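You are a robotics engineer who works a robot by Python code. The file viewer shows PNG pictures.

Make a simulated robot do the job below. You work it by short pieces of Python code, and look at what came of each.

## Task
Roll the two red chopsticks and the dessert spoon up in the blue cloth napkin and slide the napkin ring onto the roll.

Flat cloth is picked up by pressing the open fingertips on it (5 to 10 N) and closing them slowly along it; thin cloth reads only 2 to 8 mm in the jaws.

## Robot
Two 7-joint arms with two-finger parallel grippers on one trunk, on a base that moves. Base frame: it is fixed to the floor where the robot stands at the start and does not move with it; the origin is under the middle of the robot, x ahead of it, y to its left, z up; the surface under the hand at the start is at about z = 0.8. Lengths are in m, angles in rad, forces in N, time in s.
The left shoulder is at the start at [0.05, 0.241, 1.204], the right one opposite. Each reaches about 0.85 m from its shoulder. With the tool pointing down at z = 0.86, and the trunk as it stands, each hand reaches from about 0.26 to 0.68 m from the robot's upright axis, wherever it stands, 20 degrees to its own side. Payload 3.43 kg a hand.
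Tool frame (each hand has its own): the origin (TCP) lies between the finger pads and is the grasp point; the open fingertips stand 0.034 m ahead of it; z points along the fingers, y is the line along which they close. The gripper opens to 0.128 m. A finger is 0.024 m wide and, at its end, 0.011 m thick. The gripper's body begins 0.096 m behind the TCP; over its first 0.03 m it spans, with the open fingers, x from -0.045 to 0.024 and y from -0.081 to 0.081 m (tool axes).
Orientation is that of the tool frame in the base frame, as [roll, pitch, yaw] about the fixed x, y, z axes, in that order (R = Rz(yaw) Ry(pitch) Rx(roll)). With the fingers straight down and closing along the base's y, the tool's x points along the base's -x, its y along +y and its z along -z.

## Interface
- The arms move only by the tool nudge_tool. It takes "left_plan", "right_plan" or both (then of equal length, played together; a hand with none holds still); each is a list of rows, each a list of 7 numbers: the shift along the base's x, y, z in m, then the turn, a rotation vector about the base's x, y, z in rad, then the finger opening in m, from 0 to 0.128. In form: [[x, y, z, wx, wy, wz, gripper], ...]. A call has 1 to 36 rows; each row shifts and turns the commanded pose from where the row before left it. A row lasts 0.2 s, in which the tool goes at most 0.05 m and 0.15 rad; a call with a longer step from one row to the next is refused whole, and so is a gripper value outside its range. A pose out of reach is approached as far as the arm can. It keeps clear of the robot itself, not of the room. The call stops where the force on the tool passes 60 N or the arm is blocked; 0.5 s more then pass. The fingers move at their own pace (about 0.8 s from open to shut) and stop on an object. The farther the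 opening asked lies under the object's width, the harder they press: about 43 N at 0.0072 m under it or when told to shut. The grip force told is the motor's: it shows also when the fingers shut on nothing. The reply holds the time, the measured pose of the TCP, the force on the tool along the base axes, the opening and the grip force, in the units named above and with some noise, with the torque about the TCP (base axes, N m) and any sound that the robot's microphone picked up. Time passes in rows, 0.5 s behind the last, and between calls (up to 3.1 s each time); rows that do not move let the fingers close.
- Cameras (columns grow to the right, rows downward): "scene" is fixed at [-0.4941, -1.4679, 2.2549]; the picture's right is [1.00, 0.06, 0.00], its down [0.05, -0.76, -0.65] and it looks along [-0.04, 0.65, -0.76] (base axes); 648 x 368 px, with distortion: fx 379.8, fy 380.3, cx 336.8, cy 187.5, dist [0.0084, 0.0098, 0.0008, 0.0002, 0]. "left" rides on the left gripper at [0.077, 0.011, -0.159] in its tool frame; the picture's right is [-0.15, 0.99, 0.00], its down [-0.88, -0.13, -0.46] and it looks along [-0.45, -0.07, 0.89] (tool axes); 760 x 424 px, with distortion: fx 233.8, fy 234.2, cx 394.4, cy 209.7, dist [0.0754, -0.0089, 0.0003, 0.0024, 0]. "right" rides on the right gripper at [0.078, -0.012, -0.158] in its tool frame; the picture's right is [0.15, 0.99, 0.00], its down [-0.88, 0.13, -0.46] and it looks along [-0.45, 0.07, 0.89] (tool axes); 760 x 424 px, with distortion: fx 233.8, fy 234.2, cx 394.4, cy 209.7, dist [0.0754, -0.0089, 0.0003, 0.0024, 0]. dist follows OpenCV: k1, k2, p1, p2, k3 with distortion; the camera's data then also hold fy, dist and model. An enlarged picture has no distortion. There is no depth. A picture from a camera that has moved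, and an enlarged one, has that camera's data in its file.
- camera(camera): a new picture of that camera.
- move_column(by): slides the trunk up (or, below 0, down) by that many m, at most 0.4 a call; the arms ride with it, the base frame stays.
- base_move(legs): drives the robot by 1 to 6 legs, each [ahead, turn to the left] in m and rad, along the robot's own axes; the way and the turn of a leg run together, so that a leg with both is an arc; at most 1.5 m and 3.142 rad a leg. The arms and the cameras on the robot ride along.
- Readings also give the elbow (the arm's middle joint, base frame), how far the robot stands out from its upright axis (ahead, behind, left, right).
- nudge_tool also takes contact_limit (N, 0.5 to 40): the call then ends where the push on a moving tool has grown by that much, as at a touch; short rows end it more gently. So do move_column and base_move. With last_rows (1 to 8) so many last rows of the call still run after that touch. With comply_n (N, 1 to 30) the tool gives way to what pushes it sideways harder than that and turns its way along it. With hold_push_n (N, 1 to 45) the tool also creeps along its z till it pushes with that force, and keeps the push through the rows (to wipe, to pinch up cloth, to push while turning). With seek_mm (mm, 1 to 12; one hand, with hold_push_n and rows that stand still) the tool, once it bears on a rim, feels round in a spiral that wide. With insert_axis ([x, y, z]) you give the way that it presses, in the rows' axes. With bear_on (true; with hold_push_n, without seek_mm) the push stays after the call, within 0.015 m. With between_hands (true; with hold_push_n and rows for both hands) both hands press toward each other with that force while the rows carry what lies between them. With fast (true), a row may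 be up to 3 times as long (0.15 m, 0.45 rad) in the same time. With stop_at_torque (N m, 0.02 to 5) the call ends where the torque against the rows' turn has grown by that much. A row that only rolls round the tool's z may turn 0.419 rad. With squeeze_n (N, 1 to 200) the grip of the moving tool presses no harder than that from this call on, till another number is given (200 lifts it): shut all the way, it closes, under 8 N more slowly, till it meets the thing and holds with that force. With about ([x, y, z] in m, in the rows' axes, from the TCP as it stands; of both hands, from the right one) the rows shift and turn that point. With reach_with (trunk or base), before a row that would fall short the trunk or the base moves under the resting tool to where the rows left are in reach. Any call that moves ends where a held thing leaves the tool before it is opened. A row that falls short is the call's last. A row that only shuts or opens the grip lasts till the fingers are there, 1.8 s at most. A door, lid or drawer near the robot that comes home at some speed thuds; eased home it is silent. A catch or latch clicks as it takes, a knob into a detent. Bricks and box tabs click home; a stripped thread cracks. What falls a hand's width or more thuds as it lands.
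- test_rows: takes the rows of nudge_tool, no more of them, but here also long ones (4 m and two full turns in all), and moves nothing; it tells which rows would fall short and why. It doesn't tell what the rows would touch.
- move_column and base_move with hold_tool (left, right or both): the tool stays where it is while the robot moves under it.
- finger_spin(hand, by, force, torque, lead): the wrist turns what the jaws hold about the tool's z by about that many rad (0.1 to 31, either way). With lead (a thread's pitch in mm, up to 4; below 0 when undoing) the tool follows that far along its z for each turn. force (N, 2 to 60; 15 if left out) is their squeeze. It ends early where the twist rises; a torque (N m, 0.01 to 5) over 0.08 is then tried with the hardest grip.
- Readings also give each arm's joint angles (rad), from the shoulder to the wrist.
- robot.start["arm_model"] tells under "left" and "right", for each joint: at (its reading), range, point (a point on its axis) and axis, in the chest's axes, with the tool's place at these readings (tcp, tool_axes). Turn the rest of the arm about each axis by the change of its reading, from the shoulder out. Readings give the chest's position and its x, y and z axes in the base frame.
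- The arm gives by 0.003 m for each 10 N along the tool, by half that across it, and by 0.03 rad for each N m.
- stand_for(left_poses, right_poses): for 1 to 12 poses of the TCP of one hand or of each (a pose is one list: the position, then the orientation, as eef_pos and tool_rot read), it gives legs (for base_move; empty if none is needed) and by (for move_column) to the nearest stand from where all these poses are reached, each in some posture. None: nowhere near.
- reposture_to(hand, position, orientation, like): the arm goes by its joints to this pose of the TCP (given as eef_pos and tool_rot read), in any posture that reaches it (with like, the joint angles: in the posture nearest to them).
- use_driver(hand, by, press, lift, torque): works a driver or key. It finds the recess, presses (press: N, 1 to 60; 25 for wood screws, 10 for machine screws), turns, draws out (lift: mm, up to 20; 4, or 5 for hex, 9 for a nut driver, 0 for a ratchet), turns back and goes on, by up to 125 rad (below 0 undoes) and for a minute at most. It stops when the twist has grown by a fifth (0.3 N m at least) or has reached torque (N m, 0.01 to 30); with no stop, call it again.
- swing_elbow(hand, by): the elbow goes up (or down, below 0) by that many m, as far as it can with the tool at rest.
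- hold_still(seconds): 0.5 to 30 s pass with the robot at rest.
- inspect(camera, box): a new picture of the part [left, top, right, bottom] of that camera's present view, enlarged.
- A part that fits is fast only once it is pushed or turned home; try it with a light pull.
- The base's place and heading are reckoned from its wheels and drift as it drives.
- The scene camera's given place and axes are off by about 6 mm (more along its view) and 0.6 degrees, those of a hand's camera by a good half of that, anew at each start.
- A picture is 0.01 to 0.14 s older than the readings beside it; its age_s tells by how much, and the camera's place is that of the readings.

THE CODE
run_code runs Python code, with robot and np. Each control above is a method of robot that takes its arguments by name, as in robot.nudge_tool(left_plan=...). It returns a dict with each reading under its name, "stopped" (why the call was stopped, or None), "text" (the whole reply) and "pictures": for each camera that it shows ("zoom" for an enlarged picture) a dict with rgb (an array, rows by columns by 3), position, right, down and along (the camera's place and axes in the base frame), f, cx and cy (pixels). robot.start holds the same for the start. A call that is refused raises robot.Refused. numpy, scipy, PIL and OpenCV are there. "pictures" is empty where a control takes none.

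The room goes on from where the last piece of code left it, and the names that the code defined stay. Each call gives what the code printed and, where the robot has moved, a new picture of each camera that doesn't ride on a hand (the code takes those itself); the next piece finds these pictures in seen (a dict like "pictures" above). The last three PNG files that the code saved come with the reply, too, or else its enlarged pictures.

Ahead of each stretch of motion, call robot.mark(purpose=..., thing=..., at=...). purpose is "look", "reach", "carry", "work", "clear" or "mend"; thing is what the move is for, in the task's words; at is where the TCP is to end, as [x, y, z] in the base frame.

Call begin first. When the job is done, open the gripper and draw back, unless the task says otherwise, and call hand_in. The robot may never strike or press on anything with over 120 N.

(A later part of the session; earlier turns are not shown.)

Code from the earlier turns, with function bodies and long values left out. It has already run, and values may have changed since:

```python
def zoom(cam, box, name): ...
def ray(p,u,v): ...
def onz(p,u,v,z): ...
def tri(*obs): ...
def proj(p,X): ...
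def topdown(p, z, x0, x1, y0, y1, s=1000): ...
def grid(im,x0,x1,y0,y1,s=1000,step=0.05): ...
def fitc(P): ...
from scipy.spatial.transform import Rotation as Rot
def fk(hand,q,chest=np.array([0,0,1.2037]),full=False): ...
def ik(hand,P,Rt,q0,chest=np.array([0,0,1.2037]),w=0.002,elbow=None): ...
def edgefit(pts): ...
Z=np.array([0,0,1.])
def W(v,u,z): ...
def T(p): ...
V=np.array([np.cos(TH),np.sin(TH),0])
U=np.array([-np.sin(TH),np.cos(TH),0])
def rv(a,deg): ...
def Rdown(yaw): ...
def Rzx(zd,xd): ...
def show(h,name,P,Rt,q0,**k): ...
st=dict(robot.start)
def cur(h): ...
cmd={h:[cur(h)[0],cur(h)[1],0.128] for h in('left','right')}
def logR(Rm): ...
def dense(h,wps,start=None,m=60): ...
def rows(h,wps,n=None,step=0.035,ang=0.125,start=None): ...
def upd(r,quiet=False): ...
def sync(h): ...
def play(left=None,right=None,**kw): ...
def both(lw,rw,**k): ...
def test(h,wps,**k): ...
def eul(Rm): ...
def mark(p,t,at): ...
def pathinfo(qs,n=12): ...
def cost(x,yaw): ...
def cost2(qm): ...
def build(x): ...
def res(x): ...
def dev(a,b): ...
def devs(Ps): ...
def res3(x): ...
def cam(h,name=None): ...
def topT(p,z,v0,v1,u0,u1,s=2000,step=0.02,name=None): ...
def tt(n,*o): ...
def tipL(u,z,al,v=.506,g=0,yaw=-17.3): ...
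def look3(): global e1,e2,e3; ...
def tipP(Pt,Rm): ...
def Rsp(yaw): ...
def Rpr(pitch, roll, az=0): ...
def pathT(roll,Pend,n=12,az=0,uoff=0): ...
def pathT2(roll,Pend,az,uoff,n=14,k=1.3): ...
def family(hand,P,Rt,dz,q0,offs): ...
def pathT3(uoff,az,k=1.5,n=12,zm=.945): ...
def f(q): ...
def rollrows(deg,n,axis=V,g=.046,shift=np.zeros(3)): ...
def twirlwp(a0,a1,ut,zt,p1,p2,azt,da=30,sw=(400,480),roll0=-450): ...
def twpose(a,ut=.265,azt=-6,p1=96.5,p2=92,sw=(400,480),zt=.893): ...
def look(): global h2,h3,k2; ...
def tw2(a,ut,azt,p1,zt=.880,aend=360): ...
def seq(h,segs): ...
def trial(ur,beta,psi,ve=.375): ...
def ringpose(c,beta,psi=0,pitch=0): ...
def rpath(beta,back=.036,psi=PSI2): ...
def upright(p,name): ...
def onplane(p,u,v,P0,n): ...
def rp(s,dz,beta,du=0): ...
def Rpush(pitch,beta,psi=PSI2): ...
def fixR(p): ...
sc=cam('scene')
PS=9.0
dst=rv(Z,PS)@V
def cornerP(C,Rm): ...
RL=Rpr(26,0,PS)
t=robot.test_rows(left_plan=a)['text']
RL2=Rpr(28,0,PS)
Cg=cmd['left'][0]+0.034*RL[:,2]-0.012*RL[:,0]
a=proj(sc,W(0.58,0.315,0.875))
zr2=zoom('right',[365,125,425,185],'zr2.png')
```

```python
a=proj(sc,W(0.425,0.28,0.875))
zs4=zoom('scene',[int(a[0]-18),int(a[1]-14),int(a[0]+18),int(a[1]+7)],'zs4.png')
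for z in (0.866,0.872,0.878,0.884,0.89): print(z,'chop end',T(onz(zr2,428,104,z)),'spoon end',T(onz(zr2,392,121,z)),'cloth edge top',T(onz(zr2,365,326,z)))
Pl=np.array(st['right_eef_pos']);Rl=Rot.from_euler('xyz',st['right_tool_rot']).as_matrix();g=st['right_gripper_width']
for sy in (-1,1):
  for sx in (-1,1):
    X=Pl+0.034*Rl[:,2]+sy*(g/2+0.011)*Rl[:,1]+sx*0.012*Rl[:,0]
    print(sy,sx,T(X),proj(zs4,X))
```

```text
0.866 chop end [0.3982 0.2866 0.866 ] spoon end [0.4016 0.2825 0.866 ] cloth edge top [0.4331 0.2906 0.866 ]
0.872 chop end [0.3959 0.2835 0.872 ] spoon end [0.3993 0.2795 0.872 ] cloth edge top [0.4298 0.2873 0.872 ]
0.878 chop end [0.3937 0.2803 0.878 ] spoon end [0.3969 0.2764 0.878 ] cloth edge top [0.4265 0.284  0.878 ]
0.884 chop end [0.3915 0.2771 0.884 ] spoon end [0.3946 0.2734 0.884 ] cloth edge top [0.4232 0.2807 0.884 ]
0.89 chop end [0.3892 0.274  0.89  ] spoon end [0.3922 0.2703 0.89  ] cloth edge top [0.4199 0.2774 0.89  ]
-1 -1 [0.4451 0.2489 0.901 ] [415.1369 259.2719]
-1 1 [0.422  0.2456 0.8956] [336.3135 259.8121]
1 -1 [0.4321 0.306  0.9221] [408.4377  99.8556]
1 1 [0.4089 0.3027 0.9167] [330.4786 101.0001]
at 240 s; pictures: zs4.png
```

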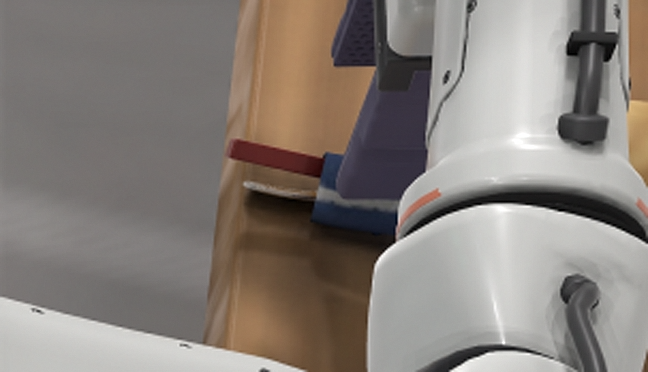

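```python
ce=tt('chop end',(zr2,428,104),(zs4,231,149+65)); se=tt('spoon end',(zr2,392,121),(zs4,245,185+65))
cx_=tt('chop at cloth',(zr2,372,322),(zs4,322,166+65))
RP=Rpush(1,9,12)
dp=rv(Z,11)@V
S0=W(0.3935,0.279,0.8660)-0.020*dp   # fingertip centre, 8 mm before the chopstick's end
S1=W(0.4170,0.2835,0.8660)-0.012*dp
wp=[(tipP(S0+0.035*Z-0.002*dp,RP),RP,0.0),(tipP(S0,RP),RP,0.0),(tipP(S1,RP),RP,0.0)]
b=rows('right',wp,step=0.015,ang=0.06);print(len(b),robot.test_rows(right_plan=b)['text'][:400])
```

```text
chop end [0.3928 0.2799 0.8784] [0.0007, 0.0007]
spoon end [0.4032 0.285  0.8609] [0.0004, 0.0004]
chop at cloth [0.4235 0.2835 0.8786] [0.0017, 0.0017]
10 every row is in reach
at 240 s; pictures: scene
```

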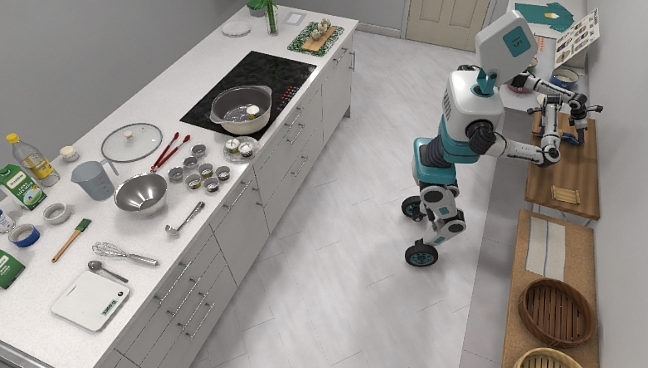

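```python
S0=W(0.3925,0.280,0.8650)-0.023*dp
wp=[(tipP(S0+0.040*Z,RP),RP,0.0),(tipP(S0,RP),RP,0.0)]
b=rows('right',wp,step=0.015,ang=0.06)
mark('work','red chopstick and dessert spoon: tap their ends into the roll',tipP(S1,RP))
r=play(right=b)
zr3=zoom('right',[350,170,450,250],'zr3.png')
a=proj(sc,W(0.41,0.28,0.875))
zs5=zoom('scene',[int(a[0]-18),int(a[1]-14),int(a[0]+18),int(a[1]+7)],'zs5.png')
pr=cam('right','r.png')
```

```text
t 241.9 stopped None
  left vuz [0.6226 0.3051 0.9004] cmd-meas [ 0.2  2.3 -0.1] rot 0.1 g 0.0051 gf 14.4 F [-0.3 -0.4  0.3] q [ 1.42  0.27 -1.4   1.06  1.09 -1.22 -2.49]
  right vuz [0.3714 0.27   0.8977] cmd-meas [-1.   0.2  0.9] rot 0.9 g 0.0 gf 33.6 F [ 0.9  0.3 -0.6] q [ 1.28 -0.13 -1.25  1.31  1.18 -1.66  1.46]
at 242 s; pictures: scene, zr3.png, zs5.png, r.png
```

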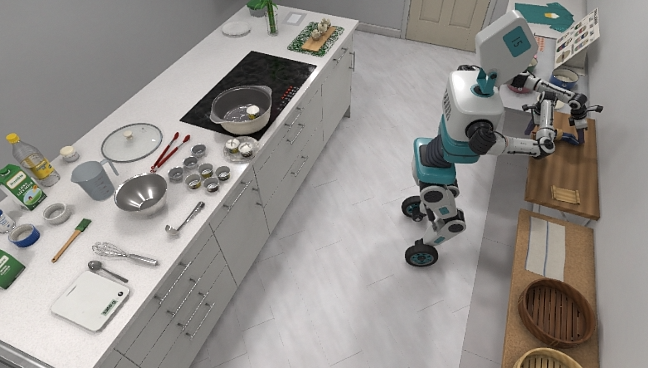

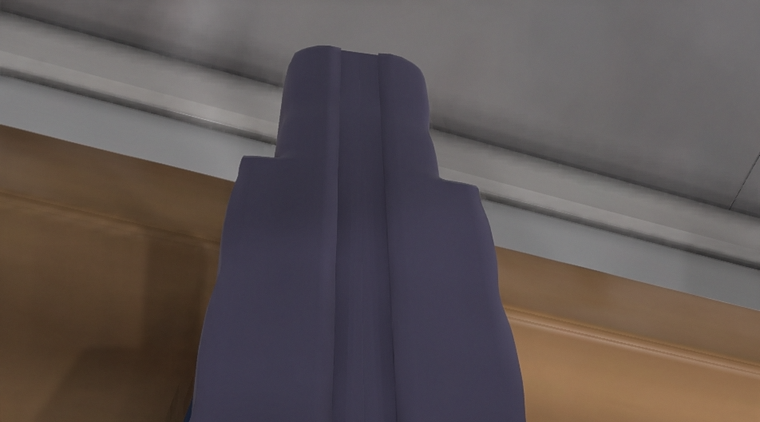

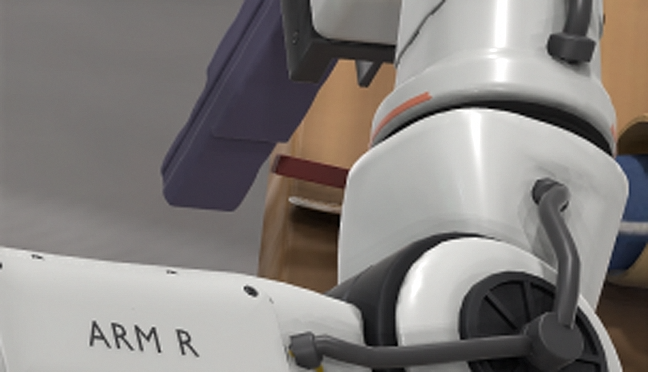

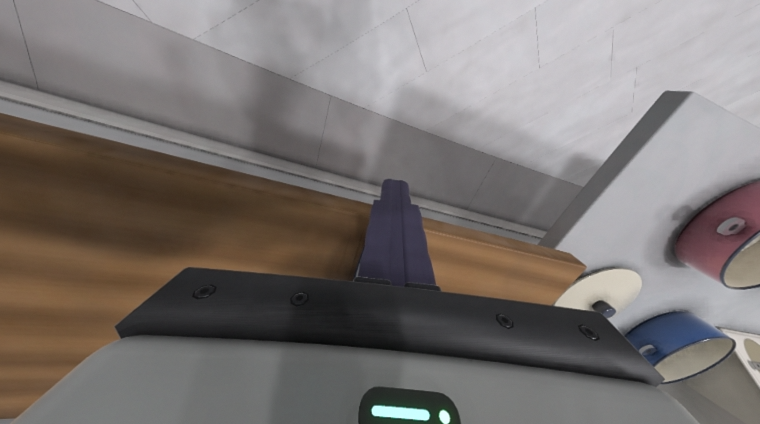

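```python
Sa=W(0.3925,0.2825,0.8642)-0.013*dp
S1=W(0.4150,0.2865,0.8642)-0.012*dp
b=rows('right',[(tipP(Sa,RP),RP,0.0),(tipP(S1,RP),RP,0.0)],n=8)
r=play(right=b,contact_limit=5)
a=proj(sc,W(0.41,0.28,0.875))
zs5=zoom('scene',[int(a[0]-18),int(a[1]-14),int(a[0]+18),int(a[1]+7)],'zs5.png')
a=proj(sc,W(0.58,0.315,0.875))
zs3=zoom('scene',[int(a[0]-24),int(a[1]-18),int(a[0]+24),int(a[1]+10)],'zs3.png')
zr3=zoom('right',[330,170,470,290],'zr3.png')
```

```text
t 244.0 stopped None
  left vuz [0.6225 0.3051 0.9004] cmd-meas [ 0.3  2.4 -0.1] rot 0.1 g 0.0051 gf 15.1 F [-0.2 -1.  -0.4] q [ 1.42  0.27 -1.4   1.06  1.09 -1.22 -2.49]
  right vuz [0.4045 0.2783 0.8991] cmd-meas [-0.8  0.6 -1.3] rot 1.0 g 0.0 gf 33.4 F [-0.5  0.9  0.5] q [ 1.31 -0.16 -1.23  1.16  1.18 -1.63  1.34]
at 244 s; pictures: scene, zs5.png, zs3.png, zr3.png
```

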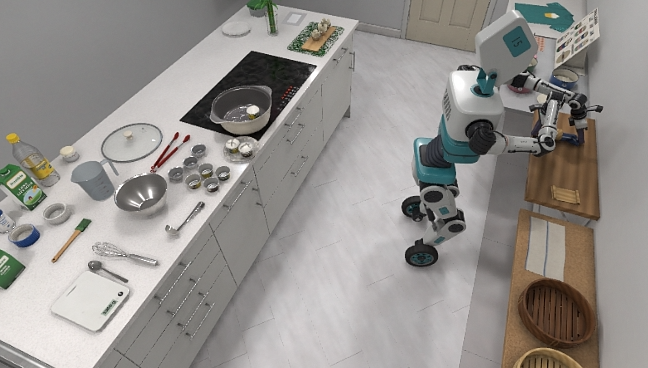

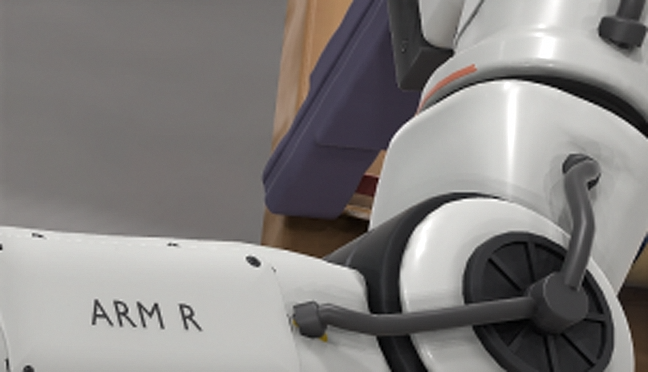

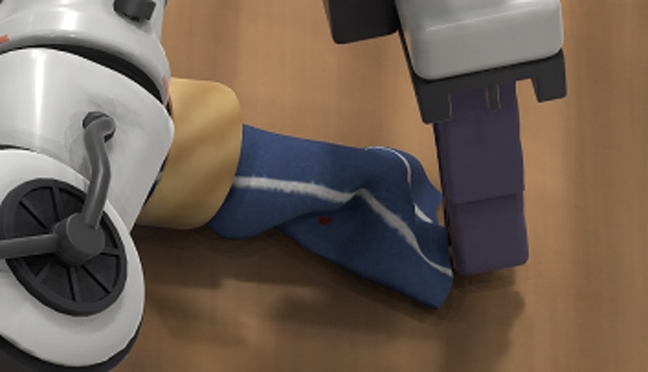

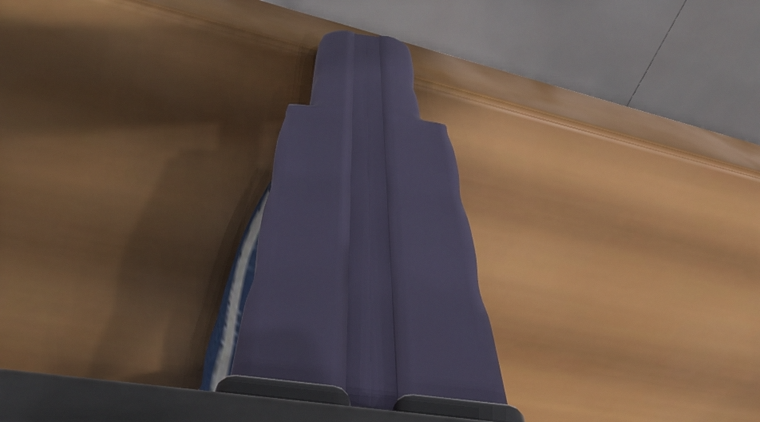

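```python
PL=cmd['left'][0].copy(); PRr=cmd['right'][0].copy()
PLe=PL+0.085*Z-0.02*dst+0.02*U
mark('clear','napkin roll',PLe)
r=play(left=[[0,0,0,0,0,0,0.016]],squeeze_n=200)
RRe=Rpush(8,14,12)
lw=[(PL+0.004*dst+0.012*Z,RL2,0.018),(PL+0.004*dst+0.045*Z,RL2,0.04),(PLe,Rpr(22,0,PS),0.085)]
rw=[(PRr-0.012*dp+0.004*Z,RP,0.0),(PRr-0.018*dp+0.04*Z,RP,0.02),(PRr-0.01*dp+0.09*Z-0.03*U,RRe,0.085)]
a,b=both(lw,rw,step=0.014,ang=0.08)
t=robot.test_rows(left_plan=a,right_plan=b)['text'];print(len(a),t[:300])
if 'every row' in t: r=play(left=a,right=b)
pl=cam('left','l.png');pr=cam('right','r.png')
a=proj(sc,W(0.52,0.3,0.875))
zs3=zoom('scene',[int(a[0]-32),int(a[1]-22),int(a[0]+32),int(a[1]+14)],'zs3.png')
```

```text
t 249.5 stopped None
  left vuz [0.6226 0.3051 0.9004] cmd-meas [ 0.2  2.3 -0.1] rot 0.1 g 0.0159 gf 0.1 F [-0.1 -0.   0.7] q [ 1.42  0.27 -1.4   1.06  1.09 -1.22 -2.49]
  right vuz [0.4046 0.2781 0.899 ] cmd-meas [-0.9  0.8 -1.2] rot 1.0 g 0.0 gf 33.5 F [-1.   0.3 -0.1] q [ 1.31 -0.16 -1.23  1.16  1.18 -1.63  1.34]
8 every row is in reach
t 251.7 stopped None
  left vuz [0.603  0.3224 0.9849] cmd-meas [0.2 1.9 0.4] rot 0.2 g 0.085 gf 0.1 F [-0.6 -0.   0.2] q [ 1.56  0.27 -1.31  1.01  1.23 -1.45 -2.6 ]
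  right vuz [0.3932 0.2466 0.9874] cmd-meas [0.7 0.4 0.4] rot 0.8 g 0.0844 gf 0.1 F [ 0.  -0.1  0.8] q [ 1.4  -0.01 -1.14  1.52  1.21 -1.73  1.54]
at 252 s; pictures: scene, l.png, r.png, zs3.png
```

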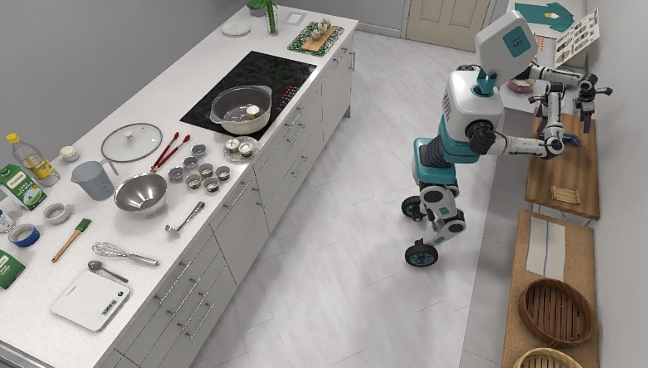

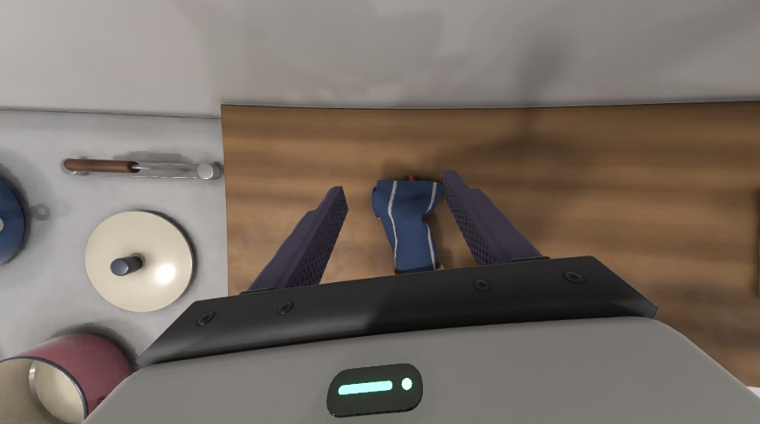

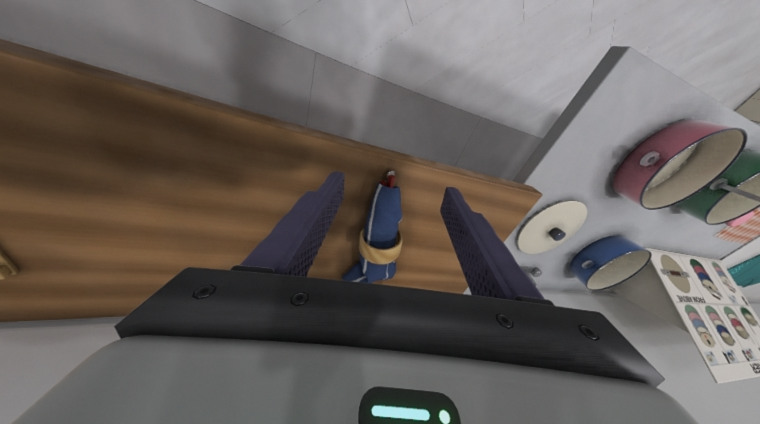

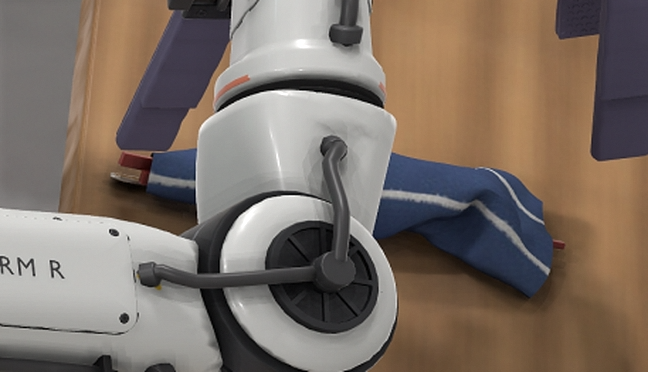

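```python
z1=zoom('right',[335,160,435,290],'z1.png')
z2=zoom('right',[360,162,420,205],'z2.png')
z3=zoom('left',[355,165,465,280],'z3.png')
```

```text
at 252 s; pictures: z1.png, z2.png, z3.png
```

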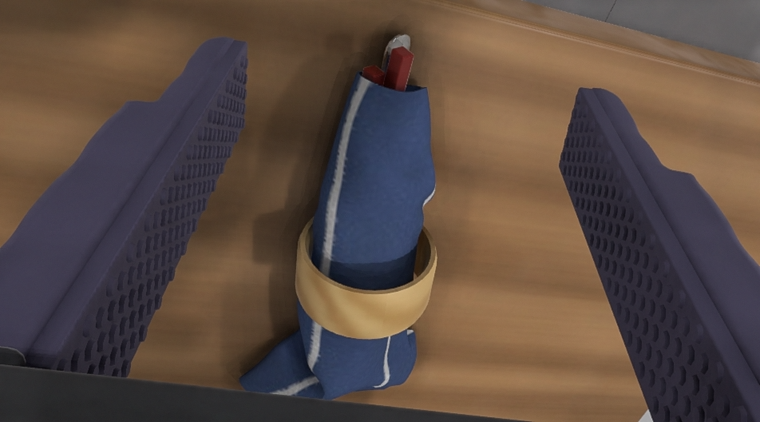

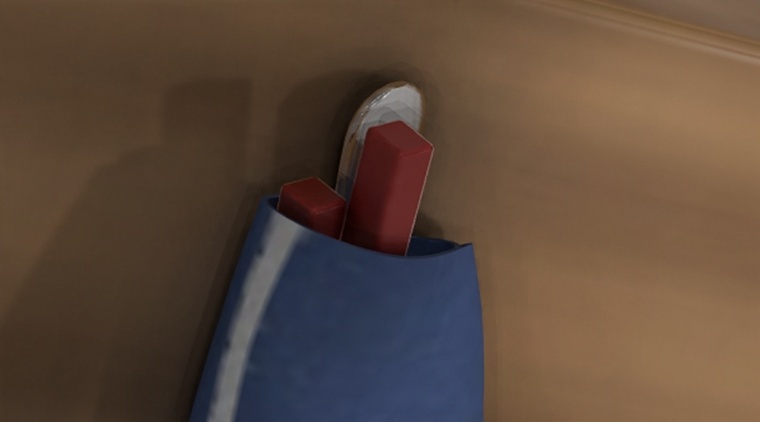

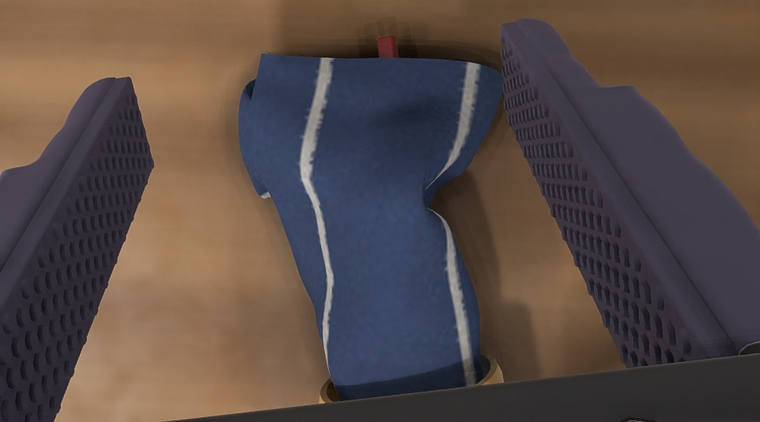

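```python
PLf=W(0.50,0.40,1.04); PRf=W(0.37,0.09,1.03)
a,b=both([(PLf,Rpr(22,0,PS),0.1)],[(PRf,Rpush(12,10,5),0.1)],step=0.028,ang=0.1)
t=robot.test_rows(left_plan=a,right_plan=b)['text'];print(len(a),t[:300])
mark('clear','napkin roll',PLf)
if 'every row' in t: r=play(left=a,right=b)
a=proj(sc,W(0.52,0.3,0.875))
zs3=zoom('scene',[int(a[0]-32),int(a[1]-22),int(a[0]+32),int(a[1]+14)],'zs3.png')
pl=cam('left','l.png');pr=cam('right','r.png')
```

```text
6 every row is in reach
t 253.9 stopped None
  left vuz [0.5008 0.3983 1.0417] cmd-meas [-0.8  1.7 -1.7] rot 0.3 g 0.0999 gf 0.1 F [ 0.4 -0.4 -0.5] q [ 1.6   0.68 -1.25  1.47  1.34 -1.6  -2.55]
  right vuz [0.3693 0.0917 1.0308] cmd-meas [ 0.7 -1.7 -0.8] rot 0.9 g 0.0995 gf 0.1 F [ 0.8 -0.9 -0.2] q [ 1.63  0.42 -1.23  2.08  1.53 -1.76  1.9 ]
at 254 s; pictures: scene, zs3.png, l.png, r.png
```

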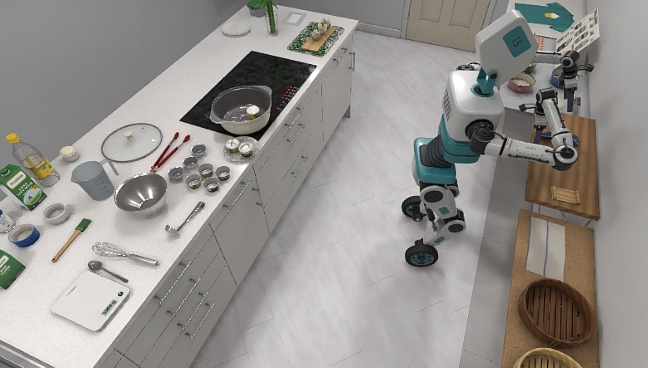

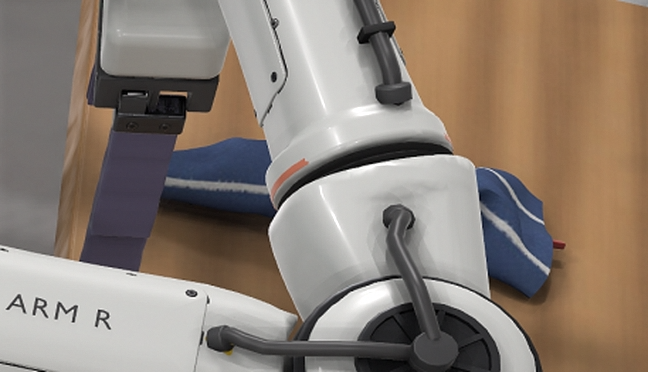

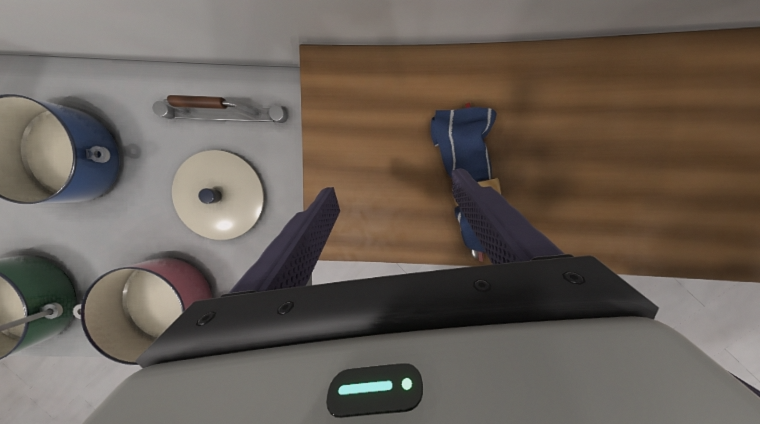

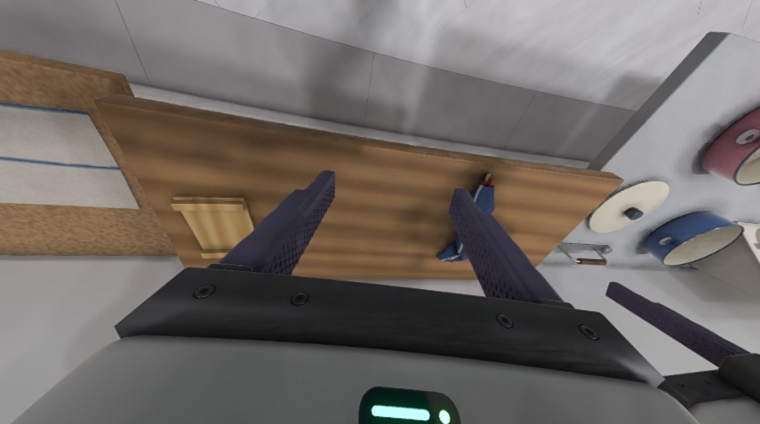

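```python
z1=zoom('left',[410,92,530,272],'z1.png')
z2=zoom('right',[425,165,525,270],'z2.png')
```

```text
at 254 s; pictures: z1.png, z2.png
```

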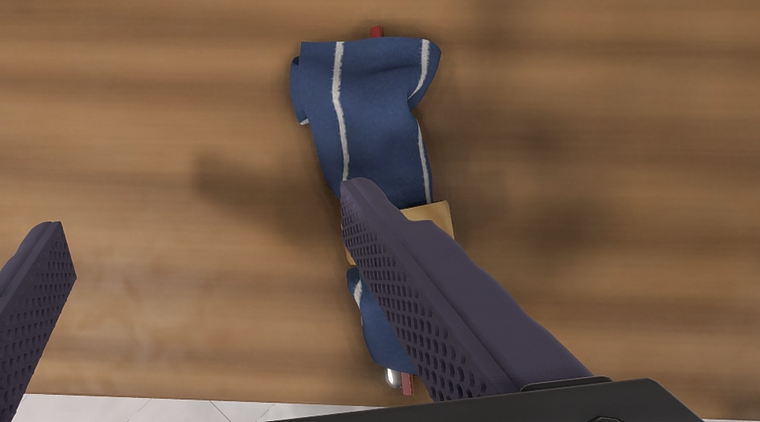

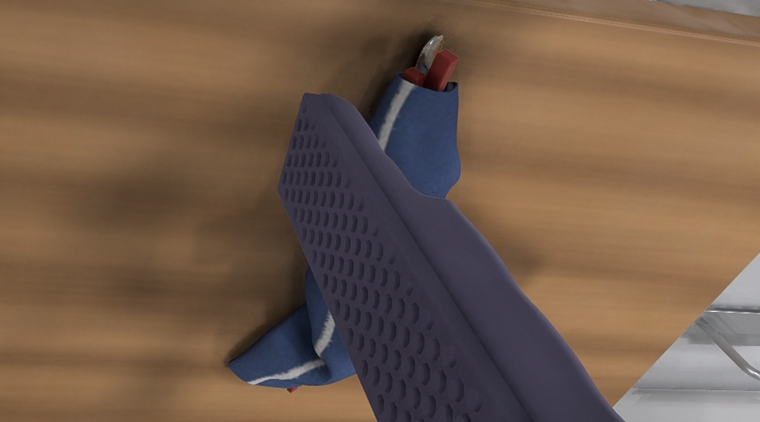

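Request:
hand_in()

```text
Handed in.
```

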